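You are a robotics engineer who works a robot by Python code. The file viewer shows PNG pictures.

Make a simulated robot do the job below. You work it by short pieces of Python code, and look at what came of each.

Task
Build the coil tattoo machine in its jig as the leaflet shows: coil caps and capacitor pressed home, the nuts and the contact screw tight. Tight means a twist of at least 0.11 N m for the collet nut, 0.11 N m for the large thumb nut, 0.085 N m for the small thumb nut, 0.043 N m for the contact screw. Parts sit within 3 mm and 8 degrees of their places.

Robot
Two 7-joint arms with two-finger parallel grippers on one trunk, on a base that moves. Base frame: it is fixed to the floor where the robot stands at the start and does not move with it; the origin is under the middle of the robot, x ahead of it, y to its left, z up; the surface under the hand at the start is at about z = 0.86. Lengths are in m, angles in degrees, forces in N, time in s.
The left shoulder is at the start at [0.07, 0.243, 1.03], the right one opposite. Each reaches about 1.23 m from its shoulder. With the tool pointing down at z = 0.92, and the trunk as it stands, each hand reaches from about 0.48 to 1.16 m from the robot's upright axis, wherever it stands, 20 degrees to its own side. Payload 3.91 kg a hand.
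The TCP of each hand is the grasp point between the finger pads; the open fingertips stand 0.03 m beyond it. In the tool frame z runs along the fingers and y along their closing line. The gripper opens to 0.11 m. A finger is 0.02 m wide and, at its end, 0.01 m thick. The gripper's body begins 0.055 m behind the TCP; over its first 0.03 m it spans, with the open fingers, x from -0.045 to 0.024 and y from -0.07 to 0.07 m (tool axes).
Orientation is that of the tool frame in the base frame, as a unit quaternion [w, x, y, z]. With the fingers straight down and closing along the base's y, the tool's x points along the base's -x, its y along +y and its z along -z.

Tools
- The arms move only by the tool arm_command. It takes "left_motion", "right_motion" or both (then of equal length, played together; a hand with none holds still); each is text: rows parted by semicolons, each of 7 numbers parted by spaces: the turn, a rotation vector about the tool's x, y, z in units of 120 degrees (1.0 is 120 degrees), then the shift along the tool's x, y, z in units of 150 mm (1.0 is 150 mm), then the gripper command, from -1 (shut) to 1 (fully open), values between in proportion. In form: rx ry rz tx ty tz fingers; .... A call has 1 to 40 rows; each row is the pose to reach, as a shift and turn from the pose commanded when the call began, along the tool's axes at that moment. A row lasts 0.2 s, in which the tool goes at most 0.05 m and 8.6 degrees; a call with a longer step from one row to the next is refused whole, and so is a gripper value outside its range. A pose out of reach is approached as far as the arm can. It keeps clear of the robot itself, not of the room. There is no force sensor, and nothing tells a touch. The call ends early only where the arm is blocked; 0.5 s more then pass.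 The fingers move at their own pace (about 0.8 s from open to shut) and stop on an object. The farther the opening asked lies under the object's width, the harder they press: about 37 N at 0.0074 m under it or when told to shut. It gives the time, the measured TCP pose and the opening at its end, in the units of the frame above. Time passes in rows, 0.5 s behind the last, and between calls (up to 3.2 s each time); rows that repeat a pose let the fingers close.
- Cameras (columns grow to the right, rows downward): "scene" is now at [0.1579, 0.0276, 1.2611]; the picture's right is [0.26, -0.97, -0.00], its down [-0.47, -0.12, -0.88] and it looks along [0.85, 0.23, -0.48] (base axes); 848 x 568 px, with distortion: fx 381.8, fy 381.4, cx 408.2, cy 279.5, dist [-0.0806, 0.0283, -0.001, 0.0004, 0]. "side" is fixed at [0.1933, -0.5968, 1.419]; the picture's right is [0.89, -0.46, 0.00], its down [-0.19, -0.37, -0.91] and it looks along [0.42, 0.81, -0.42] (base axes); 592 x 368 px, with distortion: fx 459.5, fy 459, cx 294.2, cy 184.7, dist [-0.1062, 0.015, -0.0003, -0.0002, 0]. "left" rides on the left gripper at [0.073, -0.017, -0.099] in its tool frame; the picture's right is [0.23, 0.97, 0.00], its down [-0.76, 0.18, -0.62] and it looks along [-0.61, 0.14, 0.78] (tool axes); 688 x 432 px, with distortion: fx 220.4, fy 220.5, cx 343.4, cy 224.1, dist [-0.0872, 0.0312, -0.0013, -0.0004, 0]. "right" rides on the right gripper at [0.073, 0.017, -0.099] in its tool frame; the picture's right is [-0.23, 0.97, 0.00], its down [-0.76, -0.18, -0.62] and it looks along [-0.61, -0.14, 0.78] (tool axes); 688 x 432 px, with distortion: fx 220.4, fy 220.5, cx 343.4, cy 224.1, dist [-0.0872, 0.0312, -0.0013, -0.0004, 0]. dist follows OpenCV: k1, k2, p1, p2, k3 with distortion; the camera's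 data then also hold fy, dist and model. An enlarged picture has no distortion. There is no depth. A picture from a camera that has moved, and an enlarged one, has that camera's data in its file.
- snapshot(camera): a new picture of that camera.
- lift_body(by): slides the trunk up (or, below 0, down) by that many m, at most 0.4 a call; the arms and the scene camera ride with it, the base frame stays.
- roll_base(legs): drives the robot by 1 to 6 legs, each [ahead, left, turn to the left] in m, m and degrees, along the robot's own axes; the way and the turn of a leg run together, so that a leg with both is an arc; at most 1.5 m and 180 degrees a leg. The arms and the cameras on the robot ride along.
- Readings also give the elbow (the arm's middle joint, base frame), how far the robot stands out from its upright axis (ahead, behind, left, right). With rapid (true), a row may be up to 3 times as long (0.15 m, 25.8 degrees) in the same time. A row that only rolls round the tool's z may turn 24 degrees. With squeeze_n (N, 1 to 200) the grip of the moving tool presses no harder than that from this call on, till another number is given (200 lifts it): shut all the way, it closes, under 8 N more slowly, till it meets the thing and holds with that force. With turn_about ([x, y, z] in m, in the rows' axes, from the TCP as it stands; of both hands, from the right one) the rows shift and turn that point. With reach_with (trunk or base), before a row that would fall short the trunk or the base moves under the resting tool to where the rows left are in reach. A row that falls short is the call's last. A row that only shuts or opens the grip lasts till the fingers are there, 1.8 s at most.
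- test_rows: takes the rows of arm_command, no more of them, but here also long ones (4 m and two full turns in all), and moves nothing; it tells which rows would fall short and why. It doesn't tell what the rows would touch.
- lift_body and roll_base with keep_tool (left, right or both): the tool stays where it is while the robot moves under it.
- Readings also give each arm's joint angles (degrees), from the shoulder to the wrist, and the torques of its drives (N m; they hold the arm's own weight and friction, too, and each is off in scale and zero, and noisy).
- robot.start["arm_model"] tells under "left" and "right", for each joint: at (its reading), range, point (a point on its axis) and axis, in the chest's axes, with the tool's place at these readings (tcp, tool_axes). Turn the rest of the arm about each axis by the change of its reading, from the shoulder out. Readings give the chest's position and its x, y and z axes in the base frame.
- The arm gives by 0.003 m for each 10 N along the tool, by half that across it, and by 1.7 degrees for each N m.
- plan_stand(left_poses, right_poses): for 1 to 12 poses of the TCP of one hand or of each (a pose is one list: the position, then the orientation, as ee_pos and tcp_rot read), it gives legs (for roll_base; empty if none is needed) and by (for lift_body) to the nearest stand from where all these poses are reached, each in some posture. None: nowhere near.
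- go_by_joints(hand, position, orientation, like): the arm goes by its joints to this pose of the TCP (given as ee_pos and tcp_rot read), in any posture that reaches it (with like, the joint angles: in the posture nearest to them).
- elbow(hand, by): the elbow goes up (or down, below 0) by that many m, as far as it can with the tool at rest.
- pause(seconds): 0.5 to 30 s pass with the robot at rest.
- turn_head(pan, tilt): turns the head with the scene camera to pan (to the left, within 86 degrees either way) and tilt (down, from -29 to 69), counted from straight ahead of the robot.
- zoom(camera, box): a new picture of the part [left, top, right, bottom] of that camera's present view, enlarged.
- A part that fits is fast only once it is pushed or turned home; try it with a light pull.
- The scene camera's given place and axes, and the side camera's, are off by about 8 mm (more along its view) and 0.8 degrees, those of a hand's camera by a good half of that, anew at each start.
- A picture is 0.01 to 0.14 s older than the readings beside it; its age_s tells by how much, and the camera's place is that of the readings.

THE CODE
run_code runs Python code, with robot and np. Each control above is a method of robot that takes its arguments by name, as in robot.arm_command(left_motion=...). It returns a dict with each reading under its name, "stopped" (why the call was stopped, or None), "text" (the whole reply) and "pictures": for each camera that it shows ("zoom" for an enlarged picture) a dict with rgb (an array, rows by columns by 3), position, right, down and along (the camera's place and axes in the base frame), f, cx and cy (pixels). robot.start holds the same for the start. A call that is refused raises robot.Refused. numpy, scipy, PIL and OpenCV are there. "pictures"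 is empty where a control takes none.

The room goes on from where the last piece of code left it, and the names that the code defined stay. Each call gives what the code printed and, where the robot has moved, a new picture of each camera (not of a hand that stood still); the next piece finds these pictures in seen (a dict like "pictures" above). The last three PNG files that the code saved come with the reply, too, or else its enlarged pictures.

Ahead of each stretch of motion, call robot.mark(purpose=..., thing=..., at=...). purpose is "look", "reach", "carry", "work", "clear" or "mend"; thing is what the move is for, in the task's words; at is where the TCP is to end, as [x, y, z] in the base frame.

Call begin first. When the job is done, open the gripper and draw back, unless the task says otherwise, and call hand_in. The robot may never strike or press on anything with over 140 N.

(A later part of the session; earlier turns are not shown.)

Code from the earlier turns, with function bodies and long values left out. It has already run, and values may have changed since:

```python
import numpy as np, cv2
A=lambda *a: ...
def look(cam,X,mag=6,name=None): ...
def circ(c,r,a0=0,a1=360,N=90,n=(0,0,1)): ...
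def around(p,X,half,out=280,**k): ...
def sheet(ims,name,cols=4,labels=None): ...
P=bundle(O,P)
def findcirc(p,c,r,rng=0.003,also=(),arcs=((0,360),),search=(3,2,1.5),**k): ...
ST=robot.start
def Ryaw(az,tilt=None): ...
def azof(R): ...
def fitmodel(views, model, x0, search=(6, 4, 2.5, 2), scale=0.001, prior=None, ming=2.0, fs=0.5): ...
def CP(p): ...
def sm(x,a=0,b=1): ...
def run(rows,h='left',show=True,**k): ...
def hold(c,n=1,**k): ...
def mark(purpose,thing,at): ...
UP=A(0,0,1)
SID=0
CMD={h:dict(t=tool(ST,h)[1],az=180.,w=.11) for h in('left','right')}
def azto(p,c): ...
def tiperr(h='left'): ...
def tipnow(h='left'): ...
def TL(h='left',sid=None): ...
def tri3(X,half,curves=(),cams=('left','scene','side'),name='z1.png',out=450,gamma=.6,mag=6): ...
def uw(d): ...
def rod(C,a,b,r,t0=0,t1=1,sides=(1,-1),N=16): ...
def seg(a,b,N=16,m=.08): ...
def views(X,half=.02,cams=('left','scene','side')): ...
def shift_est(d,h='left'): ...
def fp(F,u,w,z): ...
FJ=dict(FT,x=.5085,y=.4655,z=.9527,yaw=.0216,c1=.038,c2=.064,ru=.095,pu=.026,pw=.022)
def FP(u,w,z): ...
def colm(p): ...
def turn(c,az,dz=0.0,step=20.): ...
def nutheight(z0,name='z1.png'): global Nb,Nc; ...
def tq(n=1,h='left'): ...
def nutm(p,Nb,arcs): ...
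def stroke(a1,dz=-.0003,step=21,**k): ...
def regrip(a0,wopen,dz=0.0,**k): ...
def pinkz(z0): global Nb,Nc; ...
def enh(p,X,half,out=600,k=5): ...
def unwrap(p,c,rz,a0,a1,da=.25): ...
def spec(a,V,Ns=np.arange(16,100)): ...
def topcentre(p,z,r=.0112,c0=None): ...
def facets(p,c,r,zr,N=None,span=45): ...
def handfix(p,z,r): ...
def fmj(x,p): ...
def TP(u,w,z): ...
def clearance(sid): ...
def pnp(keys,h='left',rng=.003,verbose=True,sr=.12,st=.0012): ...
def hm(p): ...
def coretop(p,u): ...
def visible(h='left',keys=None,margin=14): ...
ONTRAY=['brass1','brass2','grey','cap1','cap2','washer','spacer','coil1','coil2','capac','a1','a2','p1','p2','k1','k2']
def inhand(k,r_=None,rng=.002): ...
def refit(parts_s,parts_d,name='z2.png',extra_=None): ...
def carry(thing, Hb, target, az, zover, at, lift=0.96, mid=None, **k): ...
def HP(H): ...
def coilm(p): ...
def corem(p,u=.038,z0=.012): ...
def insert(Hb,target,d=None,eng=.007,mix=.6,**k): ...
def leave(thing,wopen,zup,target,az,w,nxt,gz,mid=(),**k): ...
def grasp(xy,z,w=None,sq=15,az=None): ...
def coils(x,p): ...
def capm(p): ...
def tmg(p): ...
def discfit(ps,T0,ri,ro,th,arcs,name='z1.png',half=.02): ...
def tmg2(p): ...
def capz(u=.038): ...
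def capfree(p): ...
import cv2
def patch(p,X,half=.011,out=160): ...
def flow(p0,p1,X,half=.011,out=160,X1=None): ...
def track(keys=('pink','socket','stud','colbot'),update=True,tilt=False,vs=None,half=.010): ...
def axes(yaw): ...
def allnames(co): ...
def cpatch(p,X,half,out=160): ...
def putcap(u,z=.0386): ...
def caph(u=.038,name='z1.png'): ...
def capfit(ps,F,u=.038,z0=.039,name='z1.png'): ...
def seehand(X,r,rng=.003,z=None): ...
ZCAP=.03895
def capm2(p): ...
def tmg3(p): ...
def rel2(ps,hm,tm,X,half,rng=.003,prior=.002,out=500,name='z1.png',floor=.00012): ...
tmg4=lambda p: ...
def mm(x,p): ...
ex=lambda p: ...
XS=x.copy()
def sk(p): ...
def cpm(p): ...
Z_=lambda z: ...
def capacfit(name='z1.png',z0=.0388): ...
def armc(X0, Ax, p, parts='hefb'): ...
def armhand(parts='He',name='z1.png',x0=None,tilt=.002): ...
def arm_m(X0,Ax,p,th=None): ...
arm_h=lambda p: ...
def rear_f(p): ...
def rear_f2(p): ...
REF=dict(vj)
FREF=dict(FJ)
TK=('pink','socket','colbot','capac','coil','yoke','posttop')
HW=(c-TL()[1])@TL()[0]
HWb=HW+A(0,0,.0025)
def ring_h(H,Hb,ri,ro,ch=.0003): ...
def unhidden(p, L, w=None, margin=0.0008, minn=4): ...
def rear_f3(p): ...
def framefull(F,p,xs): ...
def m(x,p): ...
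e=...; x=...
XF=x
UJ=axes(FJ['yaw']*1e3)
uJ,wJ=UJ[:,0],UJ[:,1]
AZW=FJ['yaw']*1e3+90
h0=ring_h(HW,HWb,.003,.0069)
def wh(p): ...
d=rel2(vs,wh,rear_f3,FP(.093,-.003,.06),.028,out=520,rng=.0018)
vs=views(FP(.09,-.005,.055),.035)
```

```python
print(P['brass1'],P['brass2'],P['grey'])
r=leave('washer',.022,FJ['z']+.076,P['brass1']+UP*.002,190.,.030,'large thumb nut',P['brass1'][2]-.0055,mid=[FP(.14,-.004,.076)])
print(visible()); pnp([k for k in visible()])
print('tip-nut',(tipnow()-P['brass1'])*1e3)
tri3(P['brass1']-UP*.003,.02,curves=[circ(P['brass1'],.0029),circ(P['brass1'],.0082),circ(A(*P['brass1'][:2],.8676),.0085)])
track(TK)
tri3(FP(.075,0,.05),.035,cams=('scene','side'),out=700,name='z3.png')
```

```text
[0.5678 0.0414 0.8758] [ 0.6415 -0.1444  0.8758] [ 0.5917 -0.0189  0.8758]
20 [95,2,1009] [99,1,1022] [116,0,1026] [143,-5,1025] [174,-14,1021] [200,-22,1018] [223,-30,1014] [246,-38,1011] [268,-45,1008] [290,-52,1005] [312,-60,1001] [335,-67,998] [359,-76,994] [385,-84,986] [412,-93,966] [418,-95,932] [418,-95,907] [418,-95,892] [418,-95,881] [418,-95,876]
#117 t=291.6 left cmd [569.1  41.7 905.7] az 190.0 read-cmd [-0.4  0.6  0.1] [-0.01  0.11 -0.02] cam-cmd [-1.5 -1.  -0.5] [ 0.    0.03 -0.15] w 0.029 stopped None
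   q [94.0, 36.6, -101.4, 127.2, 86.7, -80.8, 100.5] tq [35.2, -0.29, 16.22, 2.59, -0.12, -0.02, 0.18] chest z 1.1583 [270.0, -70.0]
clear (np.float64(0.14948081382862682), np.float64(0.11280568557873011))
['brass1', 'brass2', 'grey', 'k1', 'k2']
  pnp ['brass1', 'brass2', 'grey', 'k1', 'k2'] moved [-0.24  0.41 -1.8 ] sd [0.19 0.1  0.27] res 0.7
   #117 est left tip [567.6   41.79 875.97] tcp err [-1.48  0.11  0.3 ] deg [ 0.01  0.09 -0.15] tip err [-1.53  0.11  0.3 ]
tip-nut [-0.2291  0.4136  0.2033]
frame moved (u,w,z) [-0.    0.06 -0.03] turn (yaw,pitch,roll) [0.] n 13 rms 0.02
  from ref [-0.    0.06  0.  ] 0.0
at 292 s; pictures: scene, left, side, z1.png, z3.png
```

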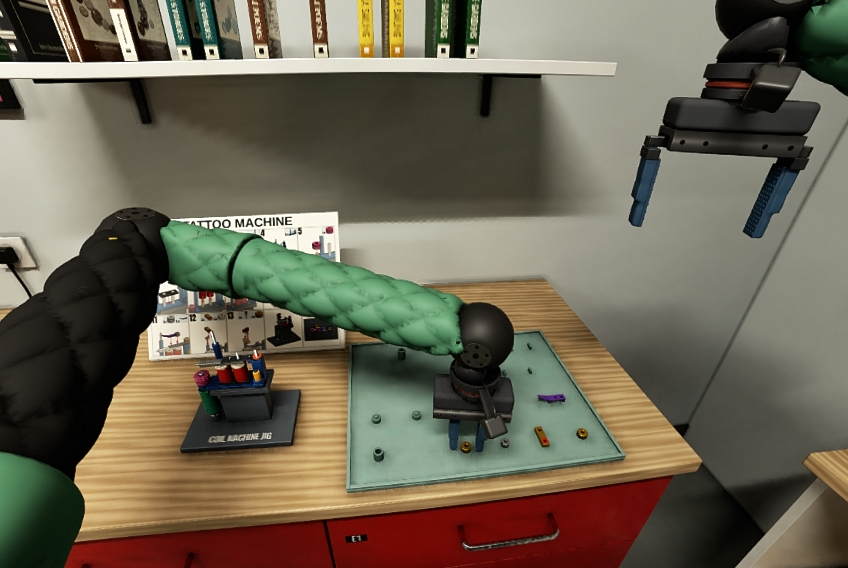

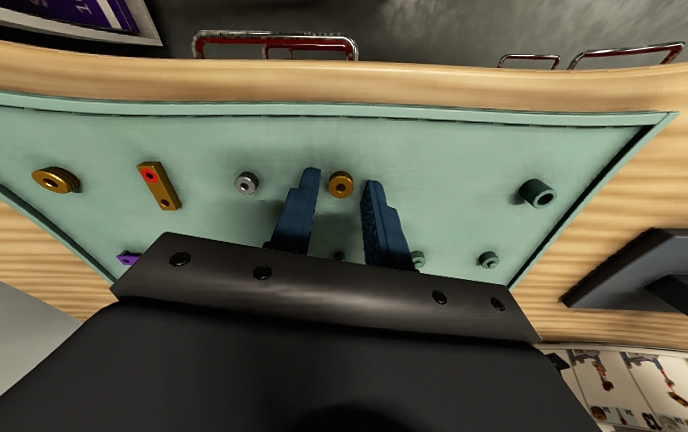

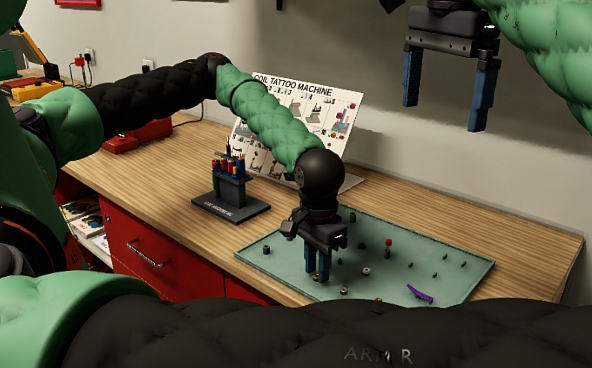

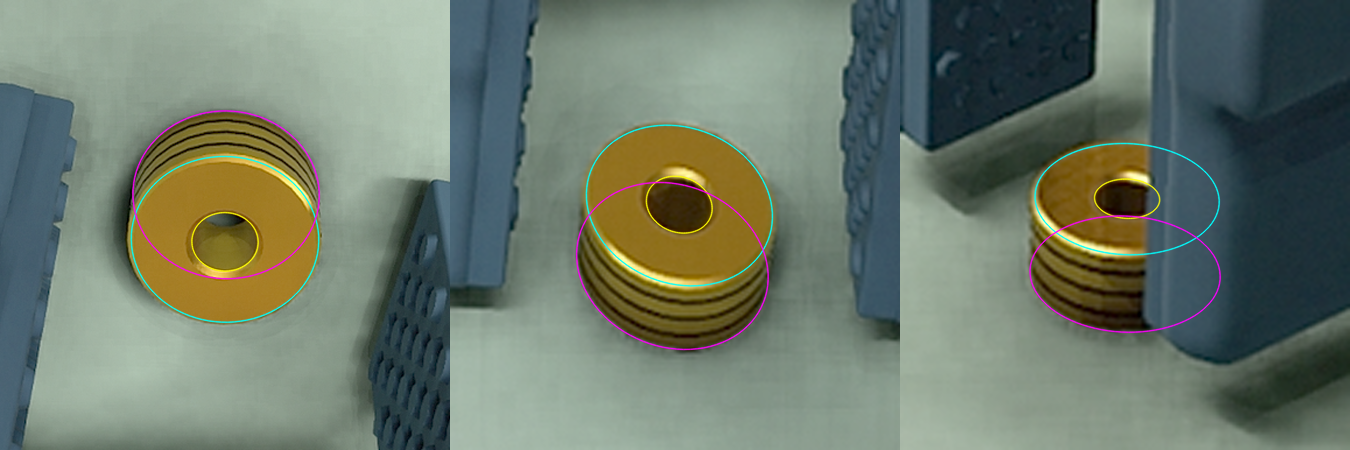

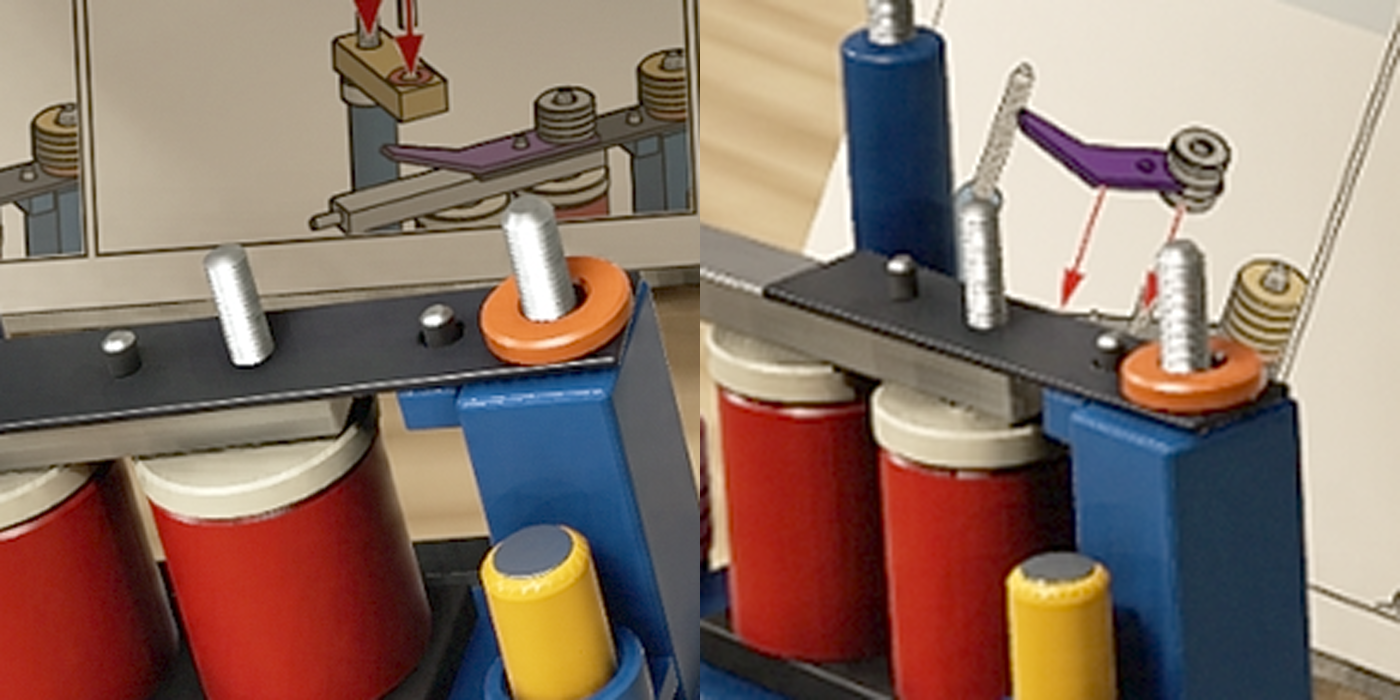

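```python
r=grasp(P['brass1'][:2],P['brass1'][2]-.0058,sq=15)
HN=inhand('brass1'); HNb=HN+A(0,0,.0083); ONTRAY.remove('brass1')
r=carry('large thumb nut',HNb,FP(.095,0,.0700),276.,.078,FP(.095,0,.054))
p=look('left',HP(HN)); c,rf,e,E=findcirc(p,HP(HN),.0029,.002); HN=(c-TL()[1])@TL()[0]; HNb=HN+A(0,0,.0083); print(HN,rf,e)
print(r["left joints allow a turn about the tool's z of"])
tri3(FP(.093,0,.068),.02,curves=[circ(HP(HN),.0029),circ(HP(HNb),.0085)],out=520)
```

```text
#118 t=293.4 left cmd [569.4  41.3 899.7] az 190.0 read-cmd [-1.4 -0.1  0.7] [ 0.25 -0.21 -0.02] cam-cmd [-2.3 -0.1 -0.1] [ 0.33 -0.17 -0.21] w 0.0162 stopped None
   q [93.7, 36.3, -101.7, 127.1, 85.9, -80.8, 100.8] tq [36.06, -0.49, 15.72, 2.76, -0.19, -0.11, 0.23] chest z 1.1583 [270.0, -70.0]
in hand brass1 [ 0.49 -0.18 24.2 ] 2.97 0.27
20 [419,-95,875] [419,-95,885] [419,-95,904] [416,-94,934] [398,-86,959] [377,-76,972] [357,-67,981] [338,-59,988] [319,-50,995] [300,-42,1002] [281,-33,1008] [261,-24,1015] [238,-15,1022] [210,-6,1029] [174,1,1034] [142,2,1034] [122,2,1033] [110,2,1032] [99,2,1029] [95,2,1025]
#119 t=298.5 left cmd [ 543.   377.9 1054.7] az 276.0 read-cmd [-1.2  2.1  1.4] [-0.01  0.16  0.16] cam-cmd [-1.   1.2  2.1] [-0.04  0.08  0.01] w 0.0158 stopped None
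   q [109.3, 77.4, -98.5, 132.2, 99.7, -94.7, 151.0] tq [18.36, -10.25, 15.18, -1.02, -0.15, -0.12, 0.24] chest z 1.1566 [320.0, -20.0]
[ 0.0004 -0.0001  0.0242] 0.002883838012867656 0.10857979355050112
[320.0, -20.0]
at 299 s; pictures: scene, left, side, z1.png
```

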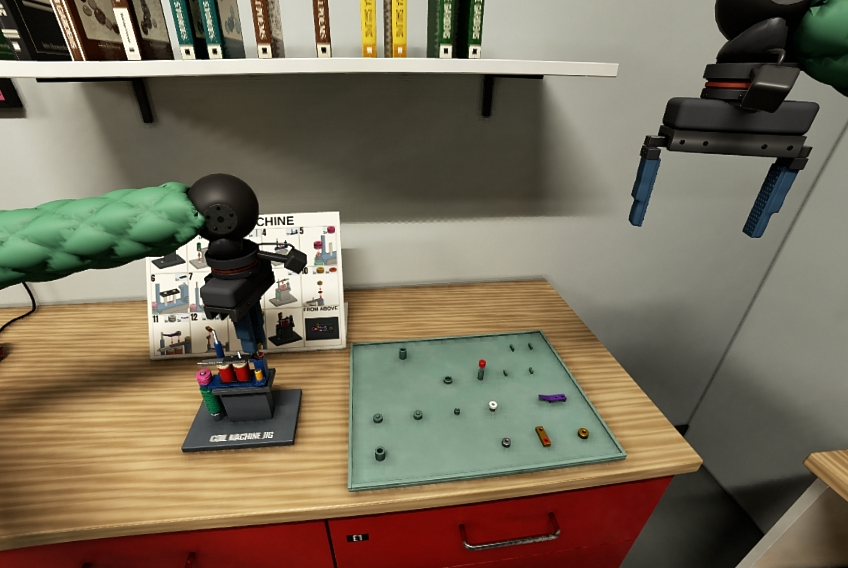

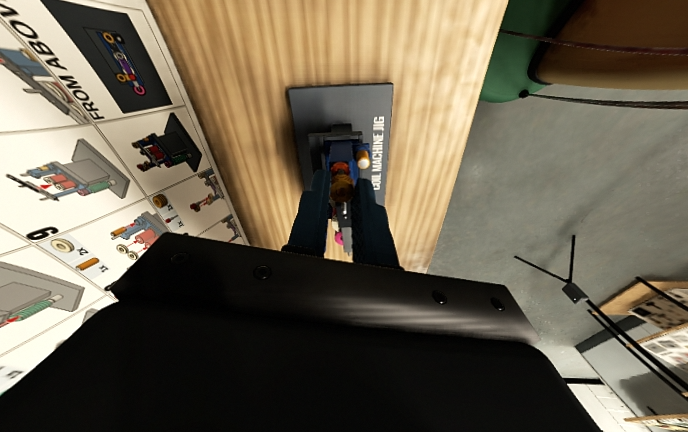

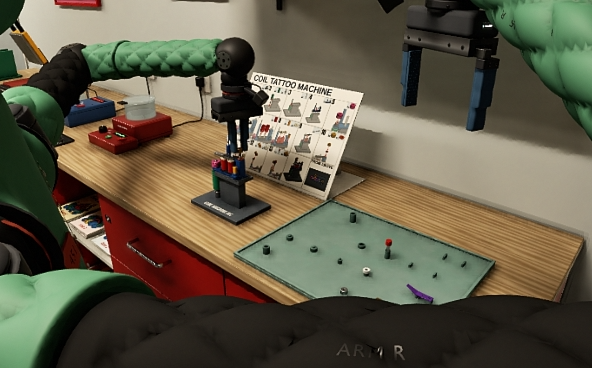

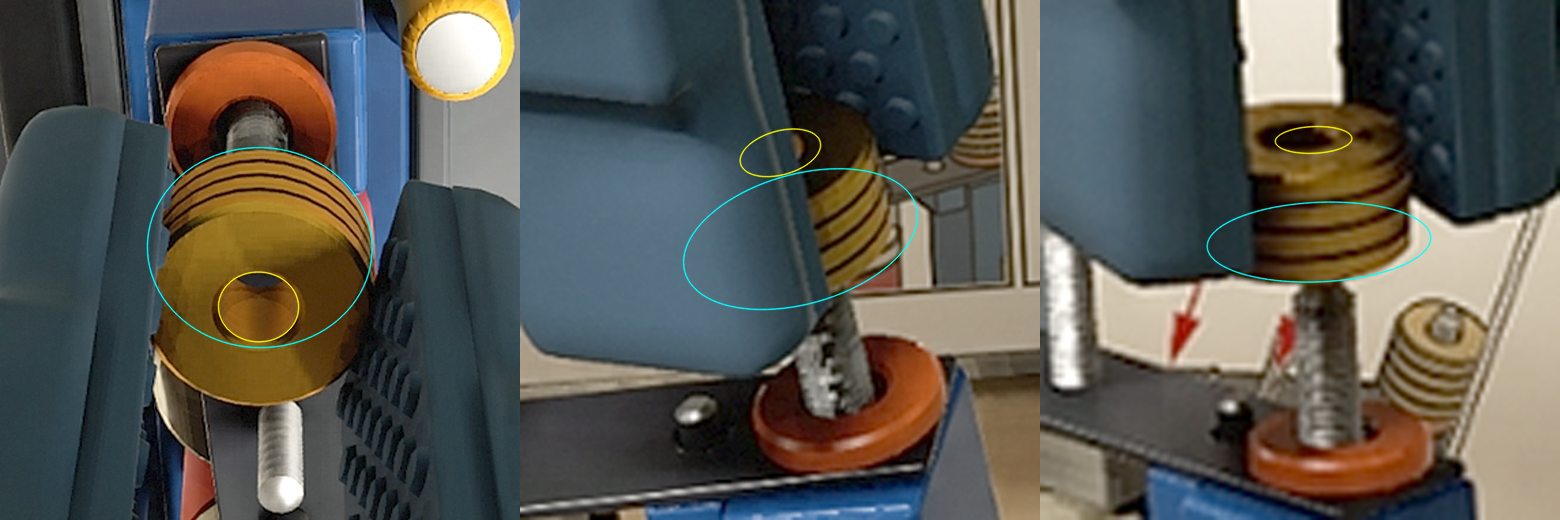

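```python
shift_est(-uJ*.002+UP*.0002)
def nut_h(H,Hb,ri,ro,ch=.0004):
    def f(p):
        T=HP(H); B=HP(Hb); az=azto(p,T)
        L=[circ(T-UP*ch*.5,ri,az-70,az+70,N=20),circ(T-UP*ch,ro-.0001,az+95,az+265,40)]
        if p['cam']!='left': L+=rod(CP(p),B+UP*.001,T-UP*.001,ro,N=12)
        if p['cam']=='side': L+=[circ(B+UP*ch,ro-.0001,az-70,az+70,24)]
        return unhidden(p,L)
    return f
def rear_f4(p):
    T=FP(XS[0],XS[1],.0379); az=azto(p,T)
    if p['cam']=='left': return unhidden(p,[circ(T,.00379,N=30)]+rod(CP(p),FP(.095,0,.0545),FP(.095,0,.058),.00245,N=8))
    return unhidden(p,rod(CP(p),FP(.095,0,.0555),FP(.095,0,.063),.00245,N=14)+[circ(T,.00379,N=30)])
vs=views(FP(.093,-.005,.06),.038)
d=rel2(vs,nut_h(HN,HNb,.0029,.0085),rear_f4,FP(.094,-.003,.062),.028,out=520,rng=.002)
print('nut bottom',uw(HP(HNb)+d-FP(.095,0,0)))
```

```text
left held [-0.02  0.31] rms 0.36 inl 0.63 fixed [-0.31  0.47] rms 0.42 inl 0.58 resid [0.13 0.04]
   scene held [0.03 0.05] rms 0.30 inl 0.74 fixed [-0.    0.03] rms 0.26 inl 0.79 resid [-0.11 -0.16]
   side held [0.39 0.36] rms 0.35 inl 0.67 fixed [0.   0.07] rms 0.29 inl 0.75 resid [0.4  0.11]
   rel [ 0.17 -0.17 -0.1 ] sd [0.14 0.15 0.17]
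nut bottom [-1.92 -0.19 70.1 ]
at 299 s; pictures: z1.png
```

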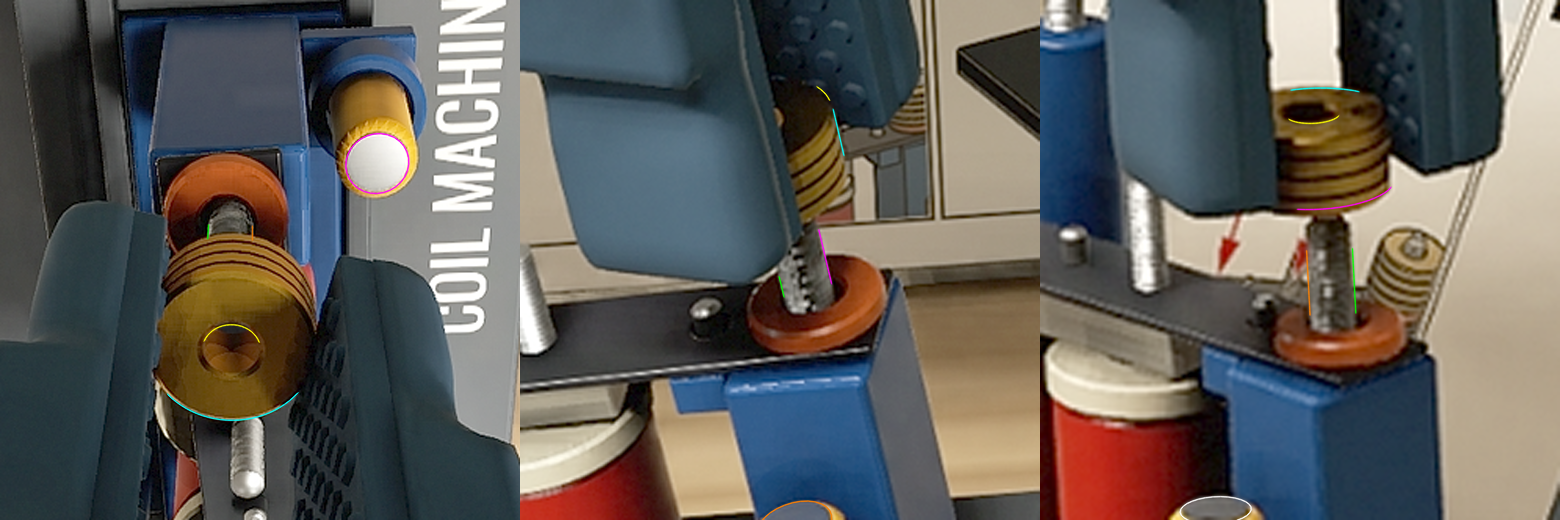

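```python
r=insert(HNb,FP(.095,0,.0560),d=d+uJ*.0001,eng=.007,v=.02)
def nutnow(H,Hb,u,w,ri,ro,fix=None,name='z1.png',cams=('left','scene','side')):
    vs=views(FP(u,w,0)*A(1,1,0)+UP*(HP(H)[2]-.006),.03,cams)
    d=rel2(vs,nut_h(H,Hb,ri,ro),fix,HP(Hb),.022,out=450,rng=.002,name=name); print('   => nut bottom',uw(HP(Hb)+d-FP(u,w,0))); return d
fixL=lambda p: unhidden(p,[circ(FP(XS[0],XS[1],.0379),.00379,N=30)]) if p['cam']=='left' else None
d=nutnow(HN,HNb,.095,0,.0029,.0085,fixL); track(TK,update=False,tilt=True)
```

```text
#120 t=300.2 left cmd [ 543.6  376.6 1040.4] az 276.0 read-cmd [-0.5  0.2  1.9] [0.   0.   0.16] cam-cmd [-1.6  0.6  3.5] [-0.01 -0.04  0.06] w 0.0158 stopped None
   q [108.2, 77.5, -98.8, 132.6, 98.5, -93.7, 151.2] tq [17.16, -8.67, 14.35, -0.18, 0.25, -0.51, 0.18] chest z 1.1566 [320.0, -20.0]
   left held [-0.34  0.04] rms 0.44 inl 0.63 fixed [-0.39 -0.43] rms 0.42 inl 0.62 resid [-0.27 -0.05]
   scene held [-0.23  0.41] rms 0.20 inl 0.86 fixed [0. 0.]  resid [0.19 0.67]
   side held [-0.77 -1.07] rms 0.43 inl 0.58 fixed [0. 0.]  resid [-0.33 -0.56]
   rel [-0.27 -0.31  0.57] sd [0.13 0.15 0.16]
   => nut bottom [-0.27 -0.31 56.57]
frame moved (u,w,z) [ 0.1  -0.03  0.01] turn (yaw,pitch,roll) [-0.16  0.05  0.59] n 10 rms 0.09
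at 300 s; pictures: scene, left, side, z1.png
```

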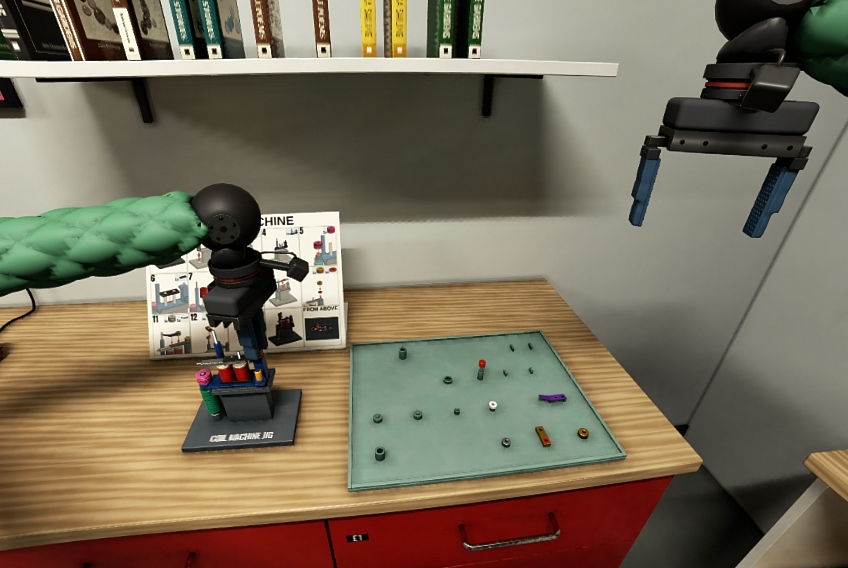

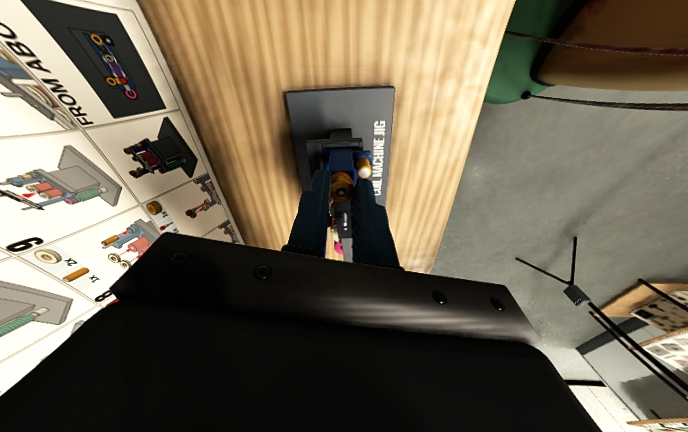

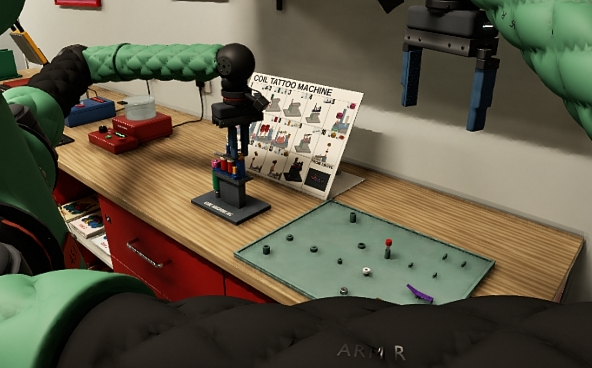

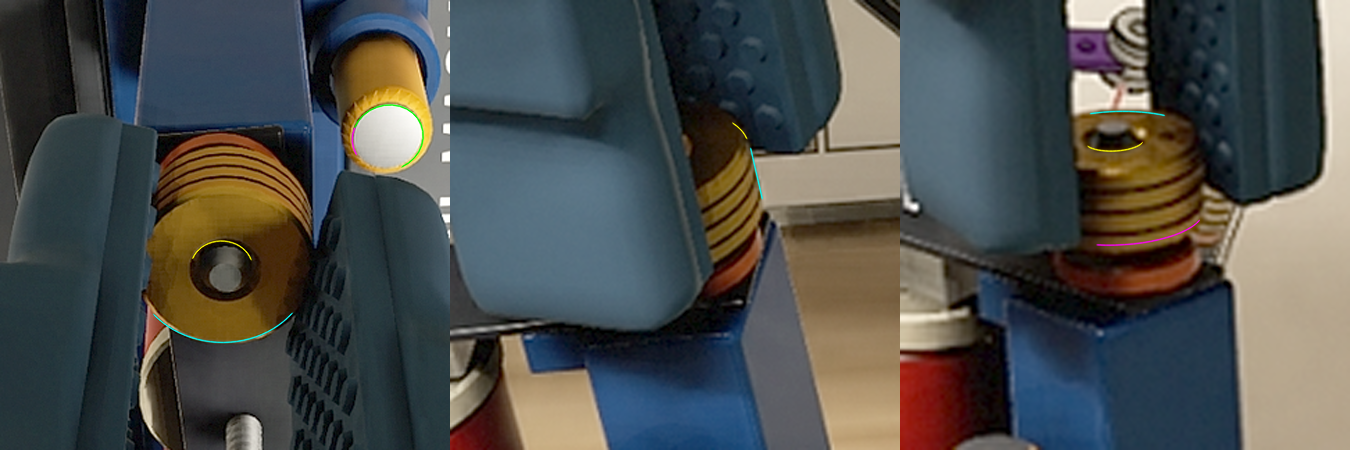

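```python
def turn2(c,az,H,dv,step=21.):
    # turns about the point H of the tool frame, which shifts by dv (the sideways part early on)
    n=max(2,int(np.ceil(abs(az-c['az'])/step*1.15))); s=np.arange(1,n+1)/n; f=sm(s)*.6+.4*s; H=A(H[0],H[1],0); C=c['t']+Ryaw(c['az'])@H; dv=A(dv)
    out=[]
    for k in f:
        a=c['az']+(az-c['az'])*k; out.append(dict(c,az=a,t=C+dv*A(min(1,k*8),min(1,k*8),k)-Ryaw(a)@H))
    return out
def screw(a1,H,dv,sq,step=21.):
    c=CMD['left']; rows=turn2(c,a1,H,dv,step); rows+=hold(rows[-1],1); return run(rows,squeeze_n=sq)
PH={}; PH[SID]=look('left',HP(HN))
mark('work','large thumb nut',CMD['left']['t']-UP*.003)
r=screw(-38.,HN,wJ*.0005-UP*.0012,15)
PH[SID]=look('left',HP(HN))
track(TK,update=False,tilt=True)
tri3(FP(.095,0,.058),.018,out=520)
```

```text
#121 t=304.2 left cmd [ 543.8  376.5 1039.2] az -38.0 read-cmd [-2.   1.5  4.2] [ 0.36 -0.   -0.07] cam-cmd [-1.7  0.5  3.5] [ 0.44  0.14 -0.15] w 0.0153 stopped None
   q [104.0, 77.3, -94.6, 132.4, 97.8, -94.7, -162.8] tq [16.25, -9.35, 13.44, 0.1, 0.06, 1.08, 0.28] chest z 1.1577 [10.0, -330.0]
frame moved (u,w,z) [ 0.52  0.44 -0.12] turn (yaw,pitch,roll) [0.43 0.05 0.2 ] n 10 rms 0.07
at 304 s; pictures: scene, left, side, z1.png
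```

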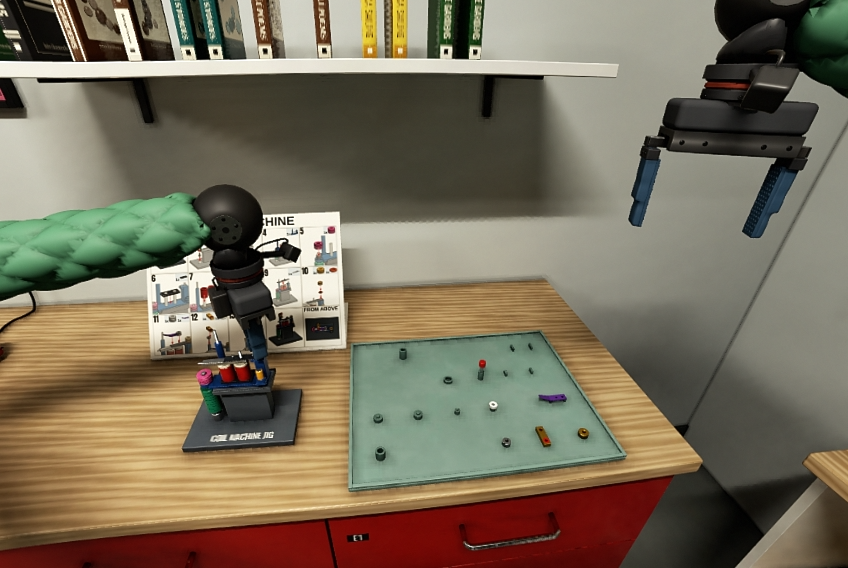

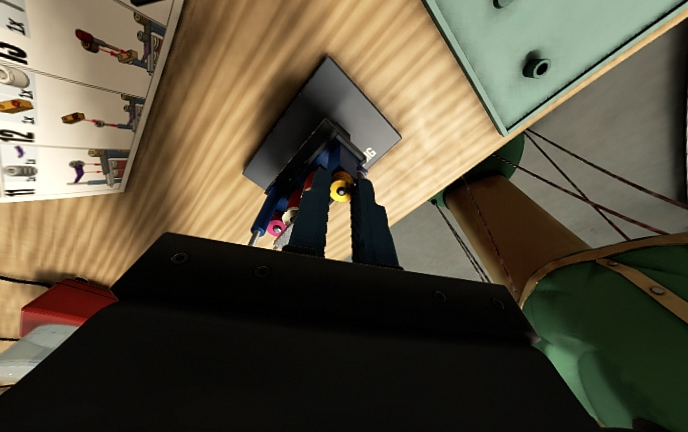

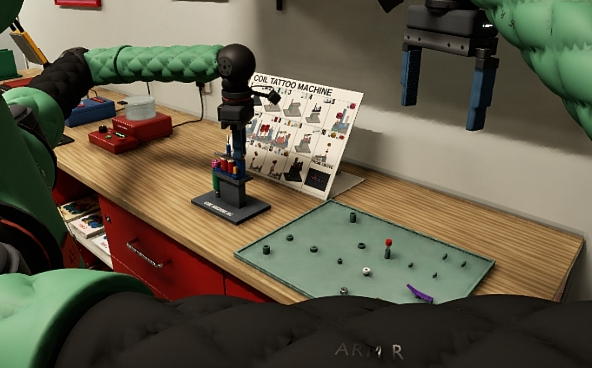

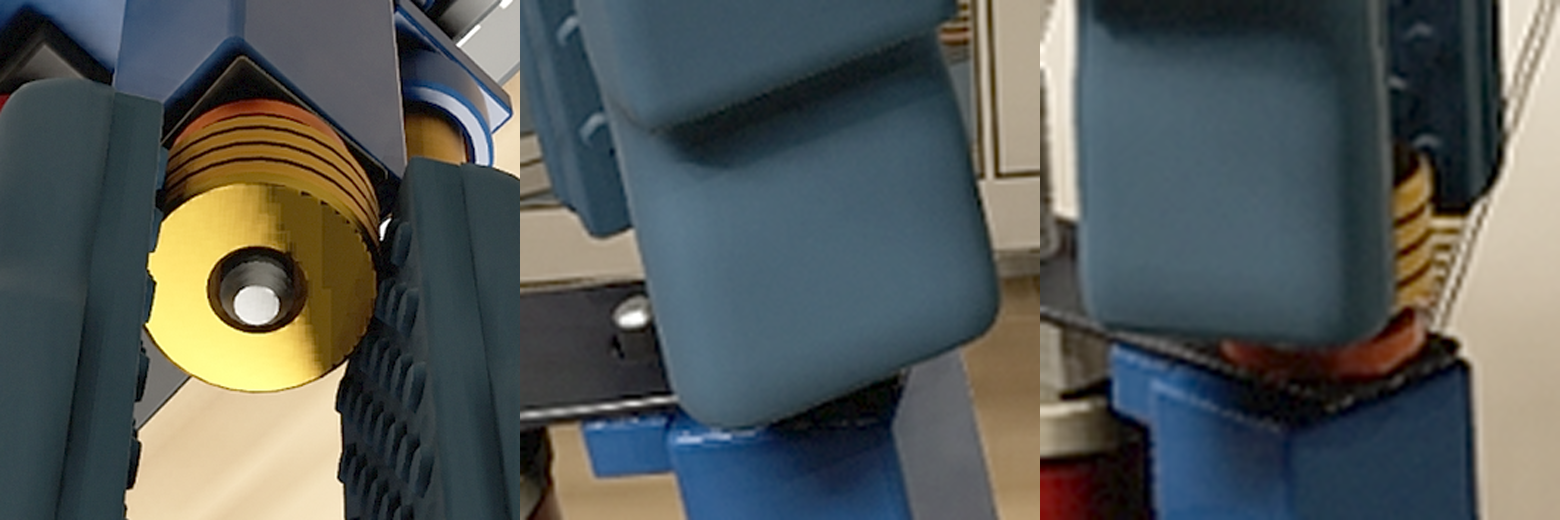

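```python
def nutlevel(p,S,rs,ro,z0,name=None,ri=.0029,arc=75):
    # S: tip of the stud; gives the nut's top below it, and the axis in the hand's frame
    R_,t_=TL('left',p['sid'])
    c1,r1,e1,E1=findcirc(p,S,rs,.003)
    C0=A(c1[0],c1[1],S[2]-z0); az=azto(p,C0)
    m=lambda x,p:[circ(A(x[0],x[1],C0[2]),x[2],az+180-arc,az+180+arc,50),circ(A(x[0],x[1],C0[2]+.0002),x[3],az-75,az+75,20)]
    x,e=fitmodel([p],m,[C0[0],C0[1],ro-.0001,ri],search=(8,5,3,2),prior=[.002,.002,.00003,.00005])
    c=A(x[0],x[1],C0[2]); cam=CP(p); ray_=c-cam; h=ray_[:2]; s=((c1-cam)[:2]@h)/(h@h); X=cam+ray_*s
    H=(X-t_)@R_; print(f"  #{p['sid']} nut top below tip {(S[2]-X[2])*1e3:.2f} side miss {np.linalg.norm((X-c1)[:2])*1e3:.2f} in hand",(H*1e3).round(2),'r',round(r1*1e3,2),round(e1,2),(x[2:]*1e3).round(2),e)
    if name: return around(p,c,.012,450,gamma=.6,curves=m(x,p)+[circ(c1,r1)])
    return H
SR=FP(.095,0,.067)
sheet([nutlevel(PH[s],SR,.0014,.0085,.0025,name=1) for s in (120,121)],'z1.png')
ims=[]
for s in(120,121):
    p=PH[s]; R_,t_=TL('left',s); c,rf,e,E=findcirc(p,t_+R_@HN,.0029,.002); ims.append(facets(p,c,.0085,(.0002,.0075),span=50))
cv2.imwrite('z2.png',np.vstack(ims))
```

```text
#120 nut top below tip 1.60 side miss 0.03 in hand [ 1.03 -0.29 23.1 ] r 1.48 0.14 [8.37 3.3 ] [(0.19, 0.9)]
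  #121 nut top below tip 2.01 side miss 0.01 in hand [ 1.85 -0.31 22.31] r 1.47 0.1 [7.95 3.37] [(0.14, 1.0)]
at 304 s; pictures: z1.png, z2.png
```

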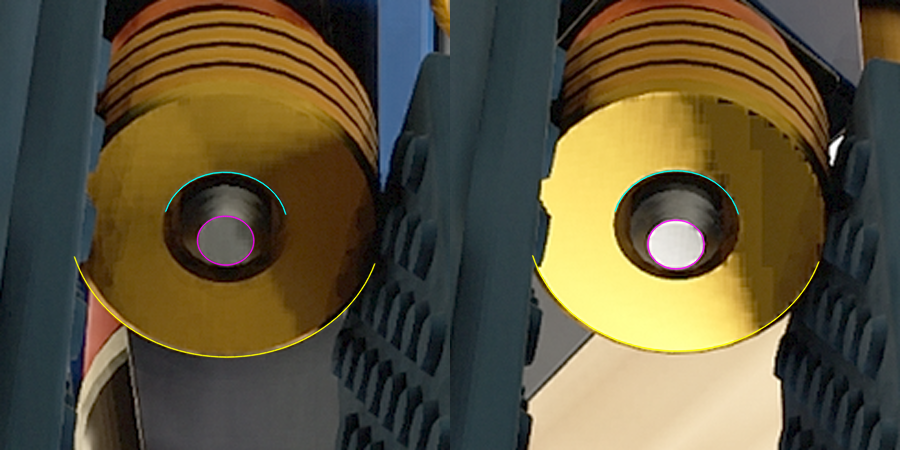

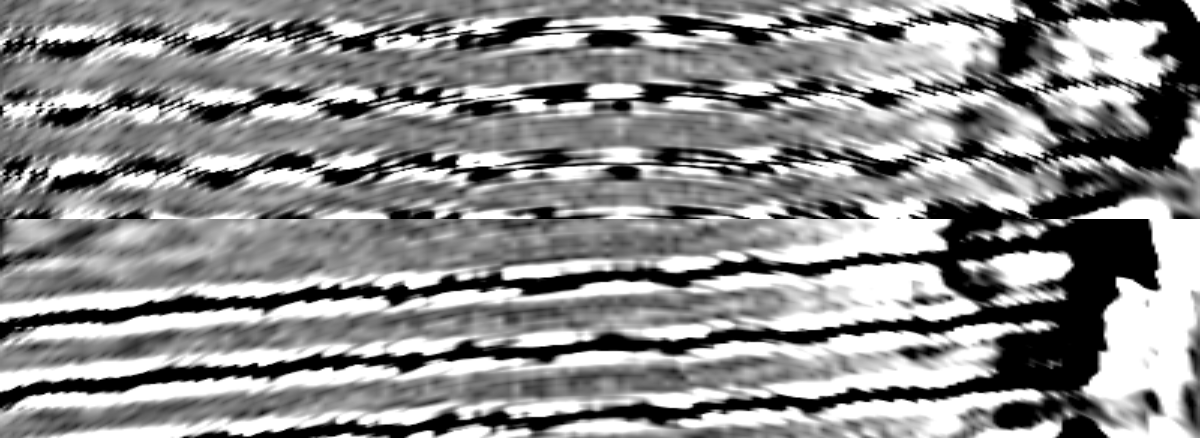

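```python
from scipy.ndimage import gaussian_filter, gaussian_filter1d, map_coordinates
def nutgauge(p,S,z0,rs=.00148,rc=.00335,ro=.0085,hh=.0083,N=32,pic=False):
    R_,t_=TL('left',p['sid']); c1,r1,e1,E1=findcirc(p,S,rs,.003); az=azto(p,c1); z=S[2]-z0
    m=lambda x,p:[circ(A(x[0],x[1],z),x[2],az-115,az+115,40)]
    best=None
    for dz in(-.001,0,.001):
        g=c1+A(np.cos(np.radians(az)),np.sin(np.radians(az)),0)*dz*.6
        x,e=fitmodel([p],m,[g[0],g[1],rc],search=(4,3,2,1.5),prior=[.002,.002,.00002]); sc=e[0][0]/max(e[0][1],.1)+abs(x[2]-rc)*2e3
        if best is None or sc<best[0]: best=(sc,x,e)
    _,x,e=best; c=A(x[0],x[1],z); cam=CP(p); v=c-cam; s=((c1-cam)[:2]@v[:2])/(v[:2]@v[:2]); X=cam+v*s
    zs=np.arange(.0009,hh-.0009,.00004); a,V=unwrap(p,X,[(ro,-k) for k in zs],az-42,az+42,.35); V=np.log(V+15)
    Sm=gaussian_filter1d(V,3.,axis=1,mode='nearest'); Lo=gaussian_filter1d(V,14.,axis=1,mode='nearest'); G=np.gradient(Lo,axis=0)
    sh=-((Sm-Lo)*G).sum(0)/(G*G).sum(0)*.04; win=np.hanning(len(a)); F_=(sh*win*np.exp(-1j*N*np.radians(a))).sum()/win.sum()*2
    ph=(-np.degrees(np.angle(F_))/N)%(360/N); hz=azof(R_); H=(X-t_)@R_
    print(f"  #{p['sid']} top below tip {(S[2]-X[2])*1e3:.2f} (miss {np.linalg.norm((X-c1)[:2])*1e3:.2f}, r {r1*1e3:.2f} {x[2]*1e3:.2f} e {e[0][0]:.2f}) hand az {hz%360:.1f} facet world {ph:.1f} in hand {(ph-hz)%(360/N):.1f} amp {abs(F_):.3f} H",(H*1e3).round(2))
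    return around(p,X,.012,400,gamma=.6,curves=m(x,p)+[circ(c1,r1)]) if pic else (S[2]-X[2],H,ph)
sheet([nutgauge(PH[s],SR,z0,pic=True) for s,z0 in ((120,.0016),(121,.0022))],'z1.png')
```

```text
#120 top below tip 1.27 (miss 0.01, r 1.48 3.34 e 0.09) hand az 276.0 facet world 9.1 in hand 3.1 amp 0.027 H [ 1.04 -0.28 22.77]
  #121 top below tip 1.88 (miss 0.01, r 1.47 3.34 e 0.08) hand az 322.0 facet world 6.5 in hand 10.8 amp 0.027 H [ 1.85 -0.31 22.18]
at 304 s; pictures: z1.png
```

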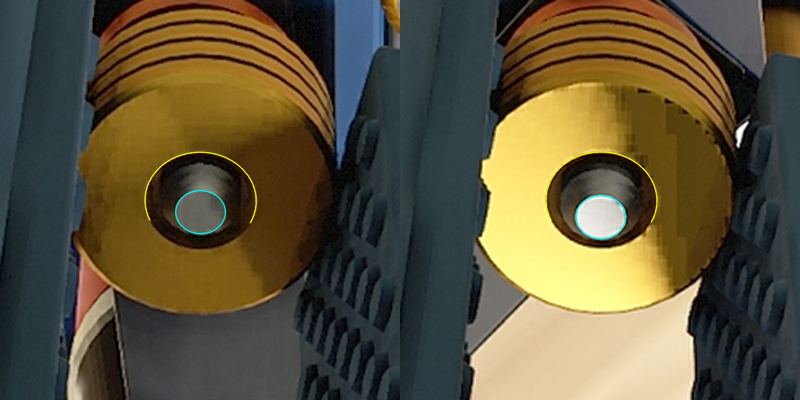

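```python
def windback(a0,wopen,dv=(0,0,0),step=22.):
    c=CMD['left']; rows=hold(c,1,w=wopen); rows+=turn2(rows[-1],a0,(0,0),dv,step); r=run(rows,squeeze_n=15); return r
r=windback(290.,.024,UP*.0008-uJ*.0005-wJ*.0002)
track(TK,tilt=False); SR=FP(.095,0,.067)
PH[SID]=look('left',SR); h,H,ph=nutgauge(PH[SID],SR,.002)
def handz(cams=('scene','side'),name='z2.png'):
    # the fingertips' edges in the fixed cameras
    R_,t_=TL(); w=ST['left_grip_width']
    def fm_(p):
        L=[]
        for s in(1,-1):
            y=s*(w/2); near=((CP(p)-t_)@R_)[1]*s>0
            if not near: L+=[seg(t_+R_@A(-.008,y,.0298),t_+R_@A(.008,y,.0298))]
            else: L+=[seg(t_+R_@A(-.005,y+s*.0085,.0295),t_+R_@A(.005,y+s*.0085,.0295))]
        return L
    tri3(tipnow(),.022,fm_,cams=cams,name=name,out=500)
handz(); print('tip',uw(tipnow()-FP(.095,0,0)), uw(tiperr()))
```

```text
#122 t=308.8 left cmd [ 543.4  376.9 1040. ] az 290.0 read-cmd [-1.7 -1.   0.6] [0.23 0.12 0.2 ] cam-cmd [ 1.2 -0.9  0.4] [0.24 0.15 0.03] w 0.0244 stopped None
   q [107.6, 77.3, -98.9, 132.6, 98.1, -93.6, 165.3] tq [18.78, -9.59, 15.58, 0.02, -0.15, -0.12, 0.09] chest z 1.1584 [330.0, 0.0]
frame moved (u,w,z) [ 0.42  0.33 -0.24] turn (yaw,pitch,roll) [0.46] n 8 rms 0.07
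  from ref [0.42 0.39 0.  ] 0.46
  #122 top below tip 1.96 (miss 0.00, r 1.51 3.42 e 0.09) hand az 290.0 facet world 6.2 in hand 8.7 amp 0.029 H [-0.62 -0.96 23.06]
tip [-1.2  -0.72 58.1 ] [-1.47 -1.29  1.73]
at 309 s; pictures: scene, left, side, z2.png
```

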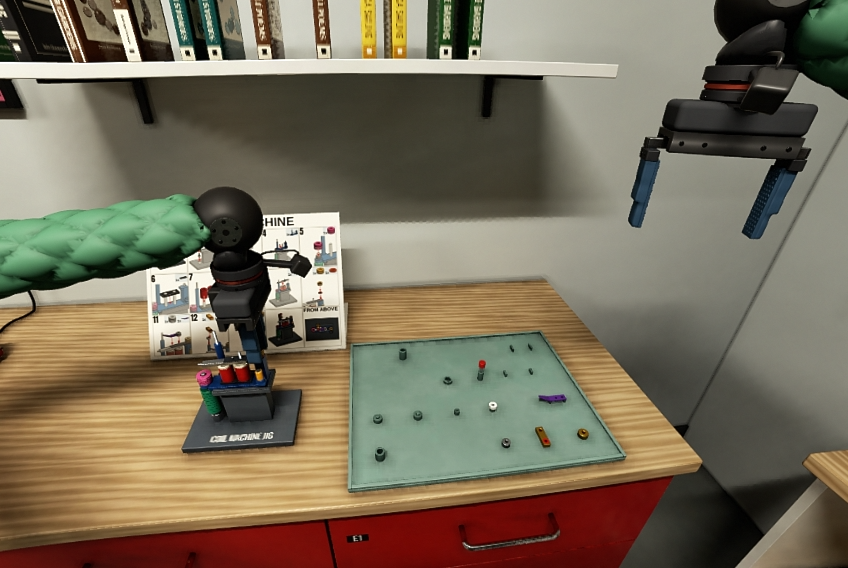

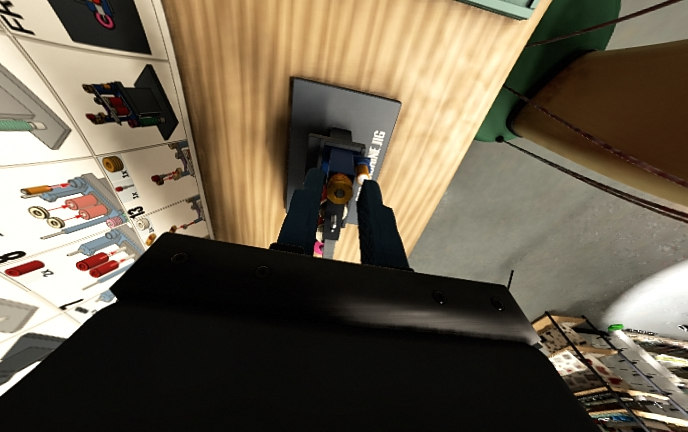

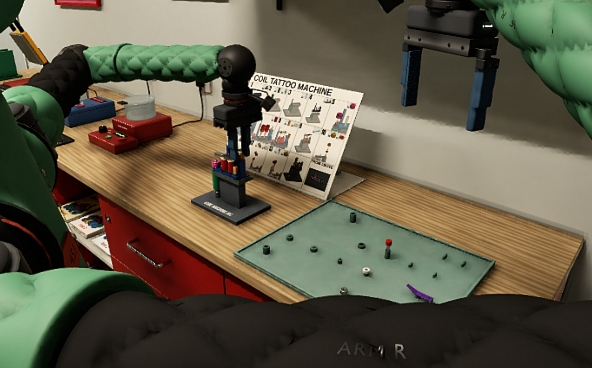

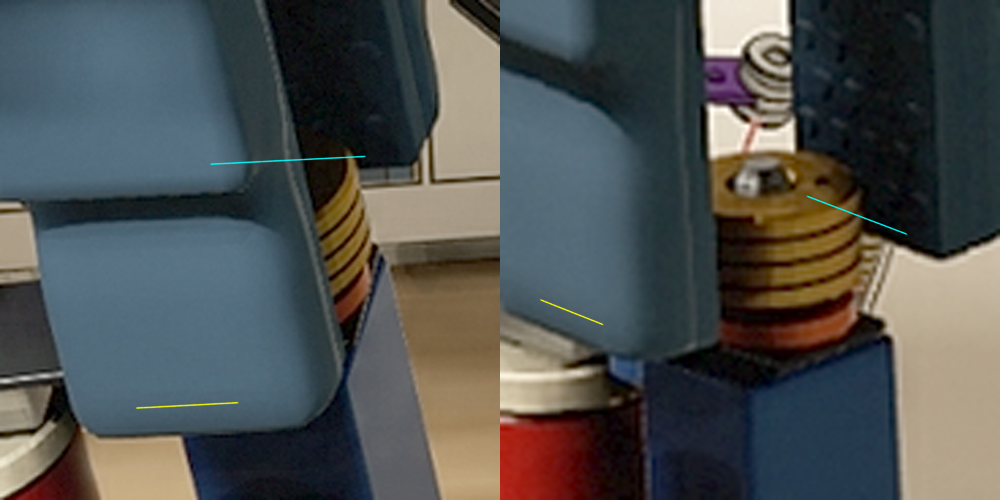

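```python
def gripscrew(H,a1,dz,sq,dv0=(0,0,0),step=21.):
    c=CMD['left']; t1=c['t']+Ryaw(c['az'])@A(H[0],H[1],0)+A(dv0)
    rows=hold(dict(c,t=t1),1); rows+=hold(rows[-1],1,w=0.0); rows+=turn2(rows[-1],a1,(0,0),UP*dz,step); rows+=hold(rows[-1],1)
    return run(rows,squeeze_n=sq)
r=gripscrew((-.0011,-.00085),-40.,-.0009,18,UP*.0003)
track(TK,update=False,tilt=True)
PH[SID]=look('left',SR); h,H,ph=nutgauge(PH[SID],SR,.0027)
tri3(FP(.095,0,.058),.018,out=520)
```

```text
#123 t=314.0 left cmd [ 543.8  378.3 1039.4] az -40.0 read-cmd [-1.3 -1.   1.1] [0.19 0.18 0.01] cam-cmd [-1.1 -2.   0.3] [ 0.21  0.09 -0.16] w 0.0151 stopped None
   q [103.2, 77.4, -93.9, 132.5, 97.7, -94.7, -164.8] tq [18.68, -6.26, 16.15, -0.4, 0.07, 0.07, 0.26] chest z 1.1564 [0.0, -330.0]
frame moved (u,w,z) [-0.42 -0.03 -0.13] turn (yaw,pitch,roll) [-0.34  0.01  0.12] n 10 rms 0.05
  #123 top below tip 2.59 (miss 0.03, r 1.49 3.42 e 0.14) hand az 320.0 facet world 3.7 in hand 10.0 amp 0.029 H [-0.82  0.04 23.09]
at 314 s; pictures: scene, left, side, z1.png
```

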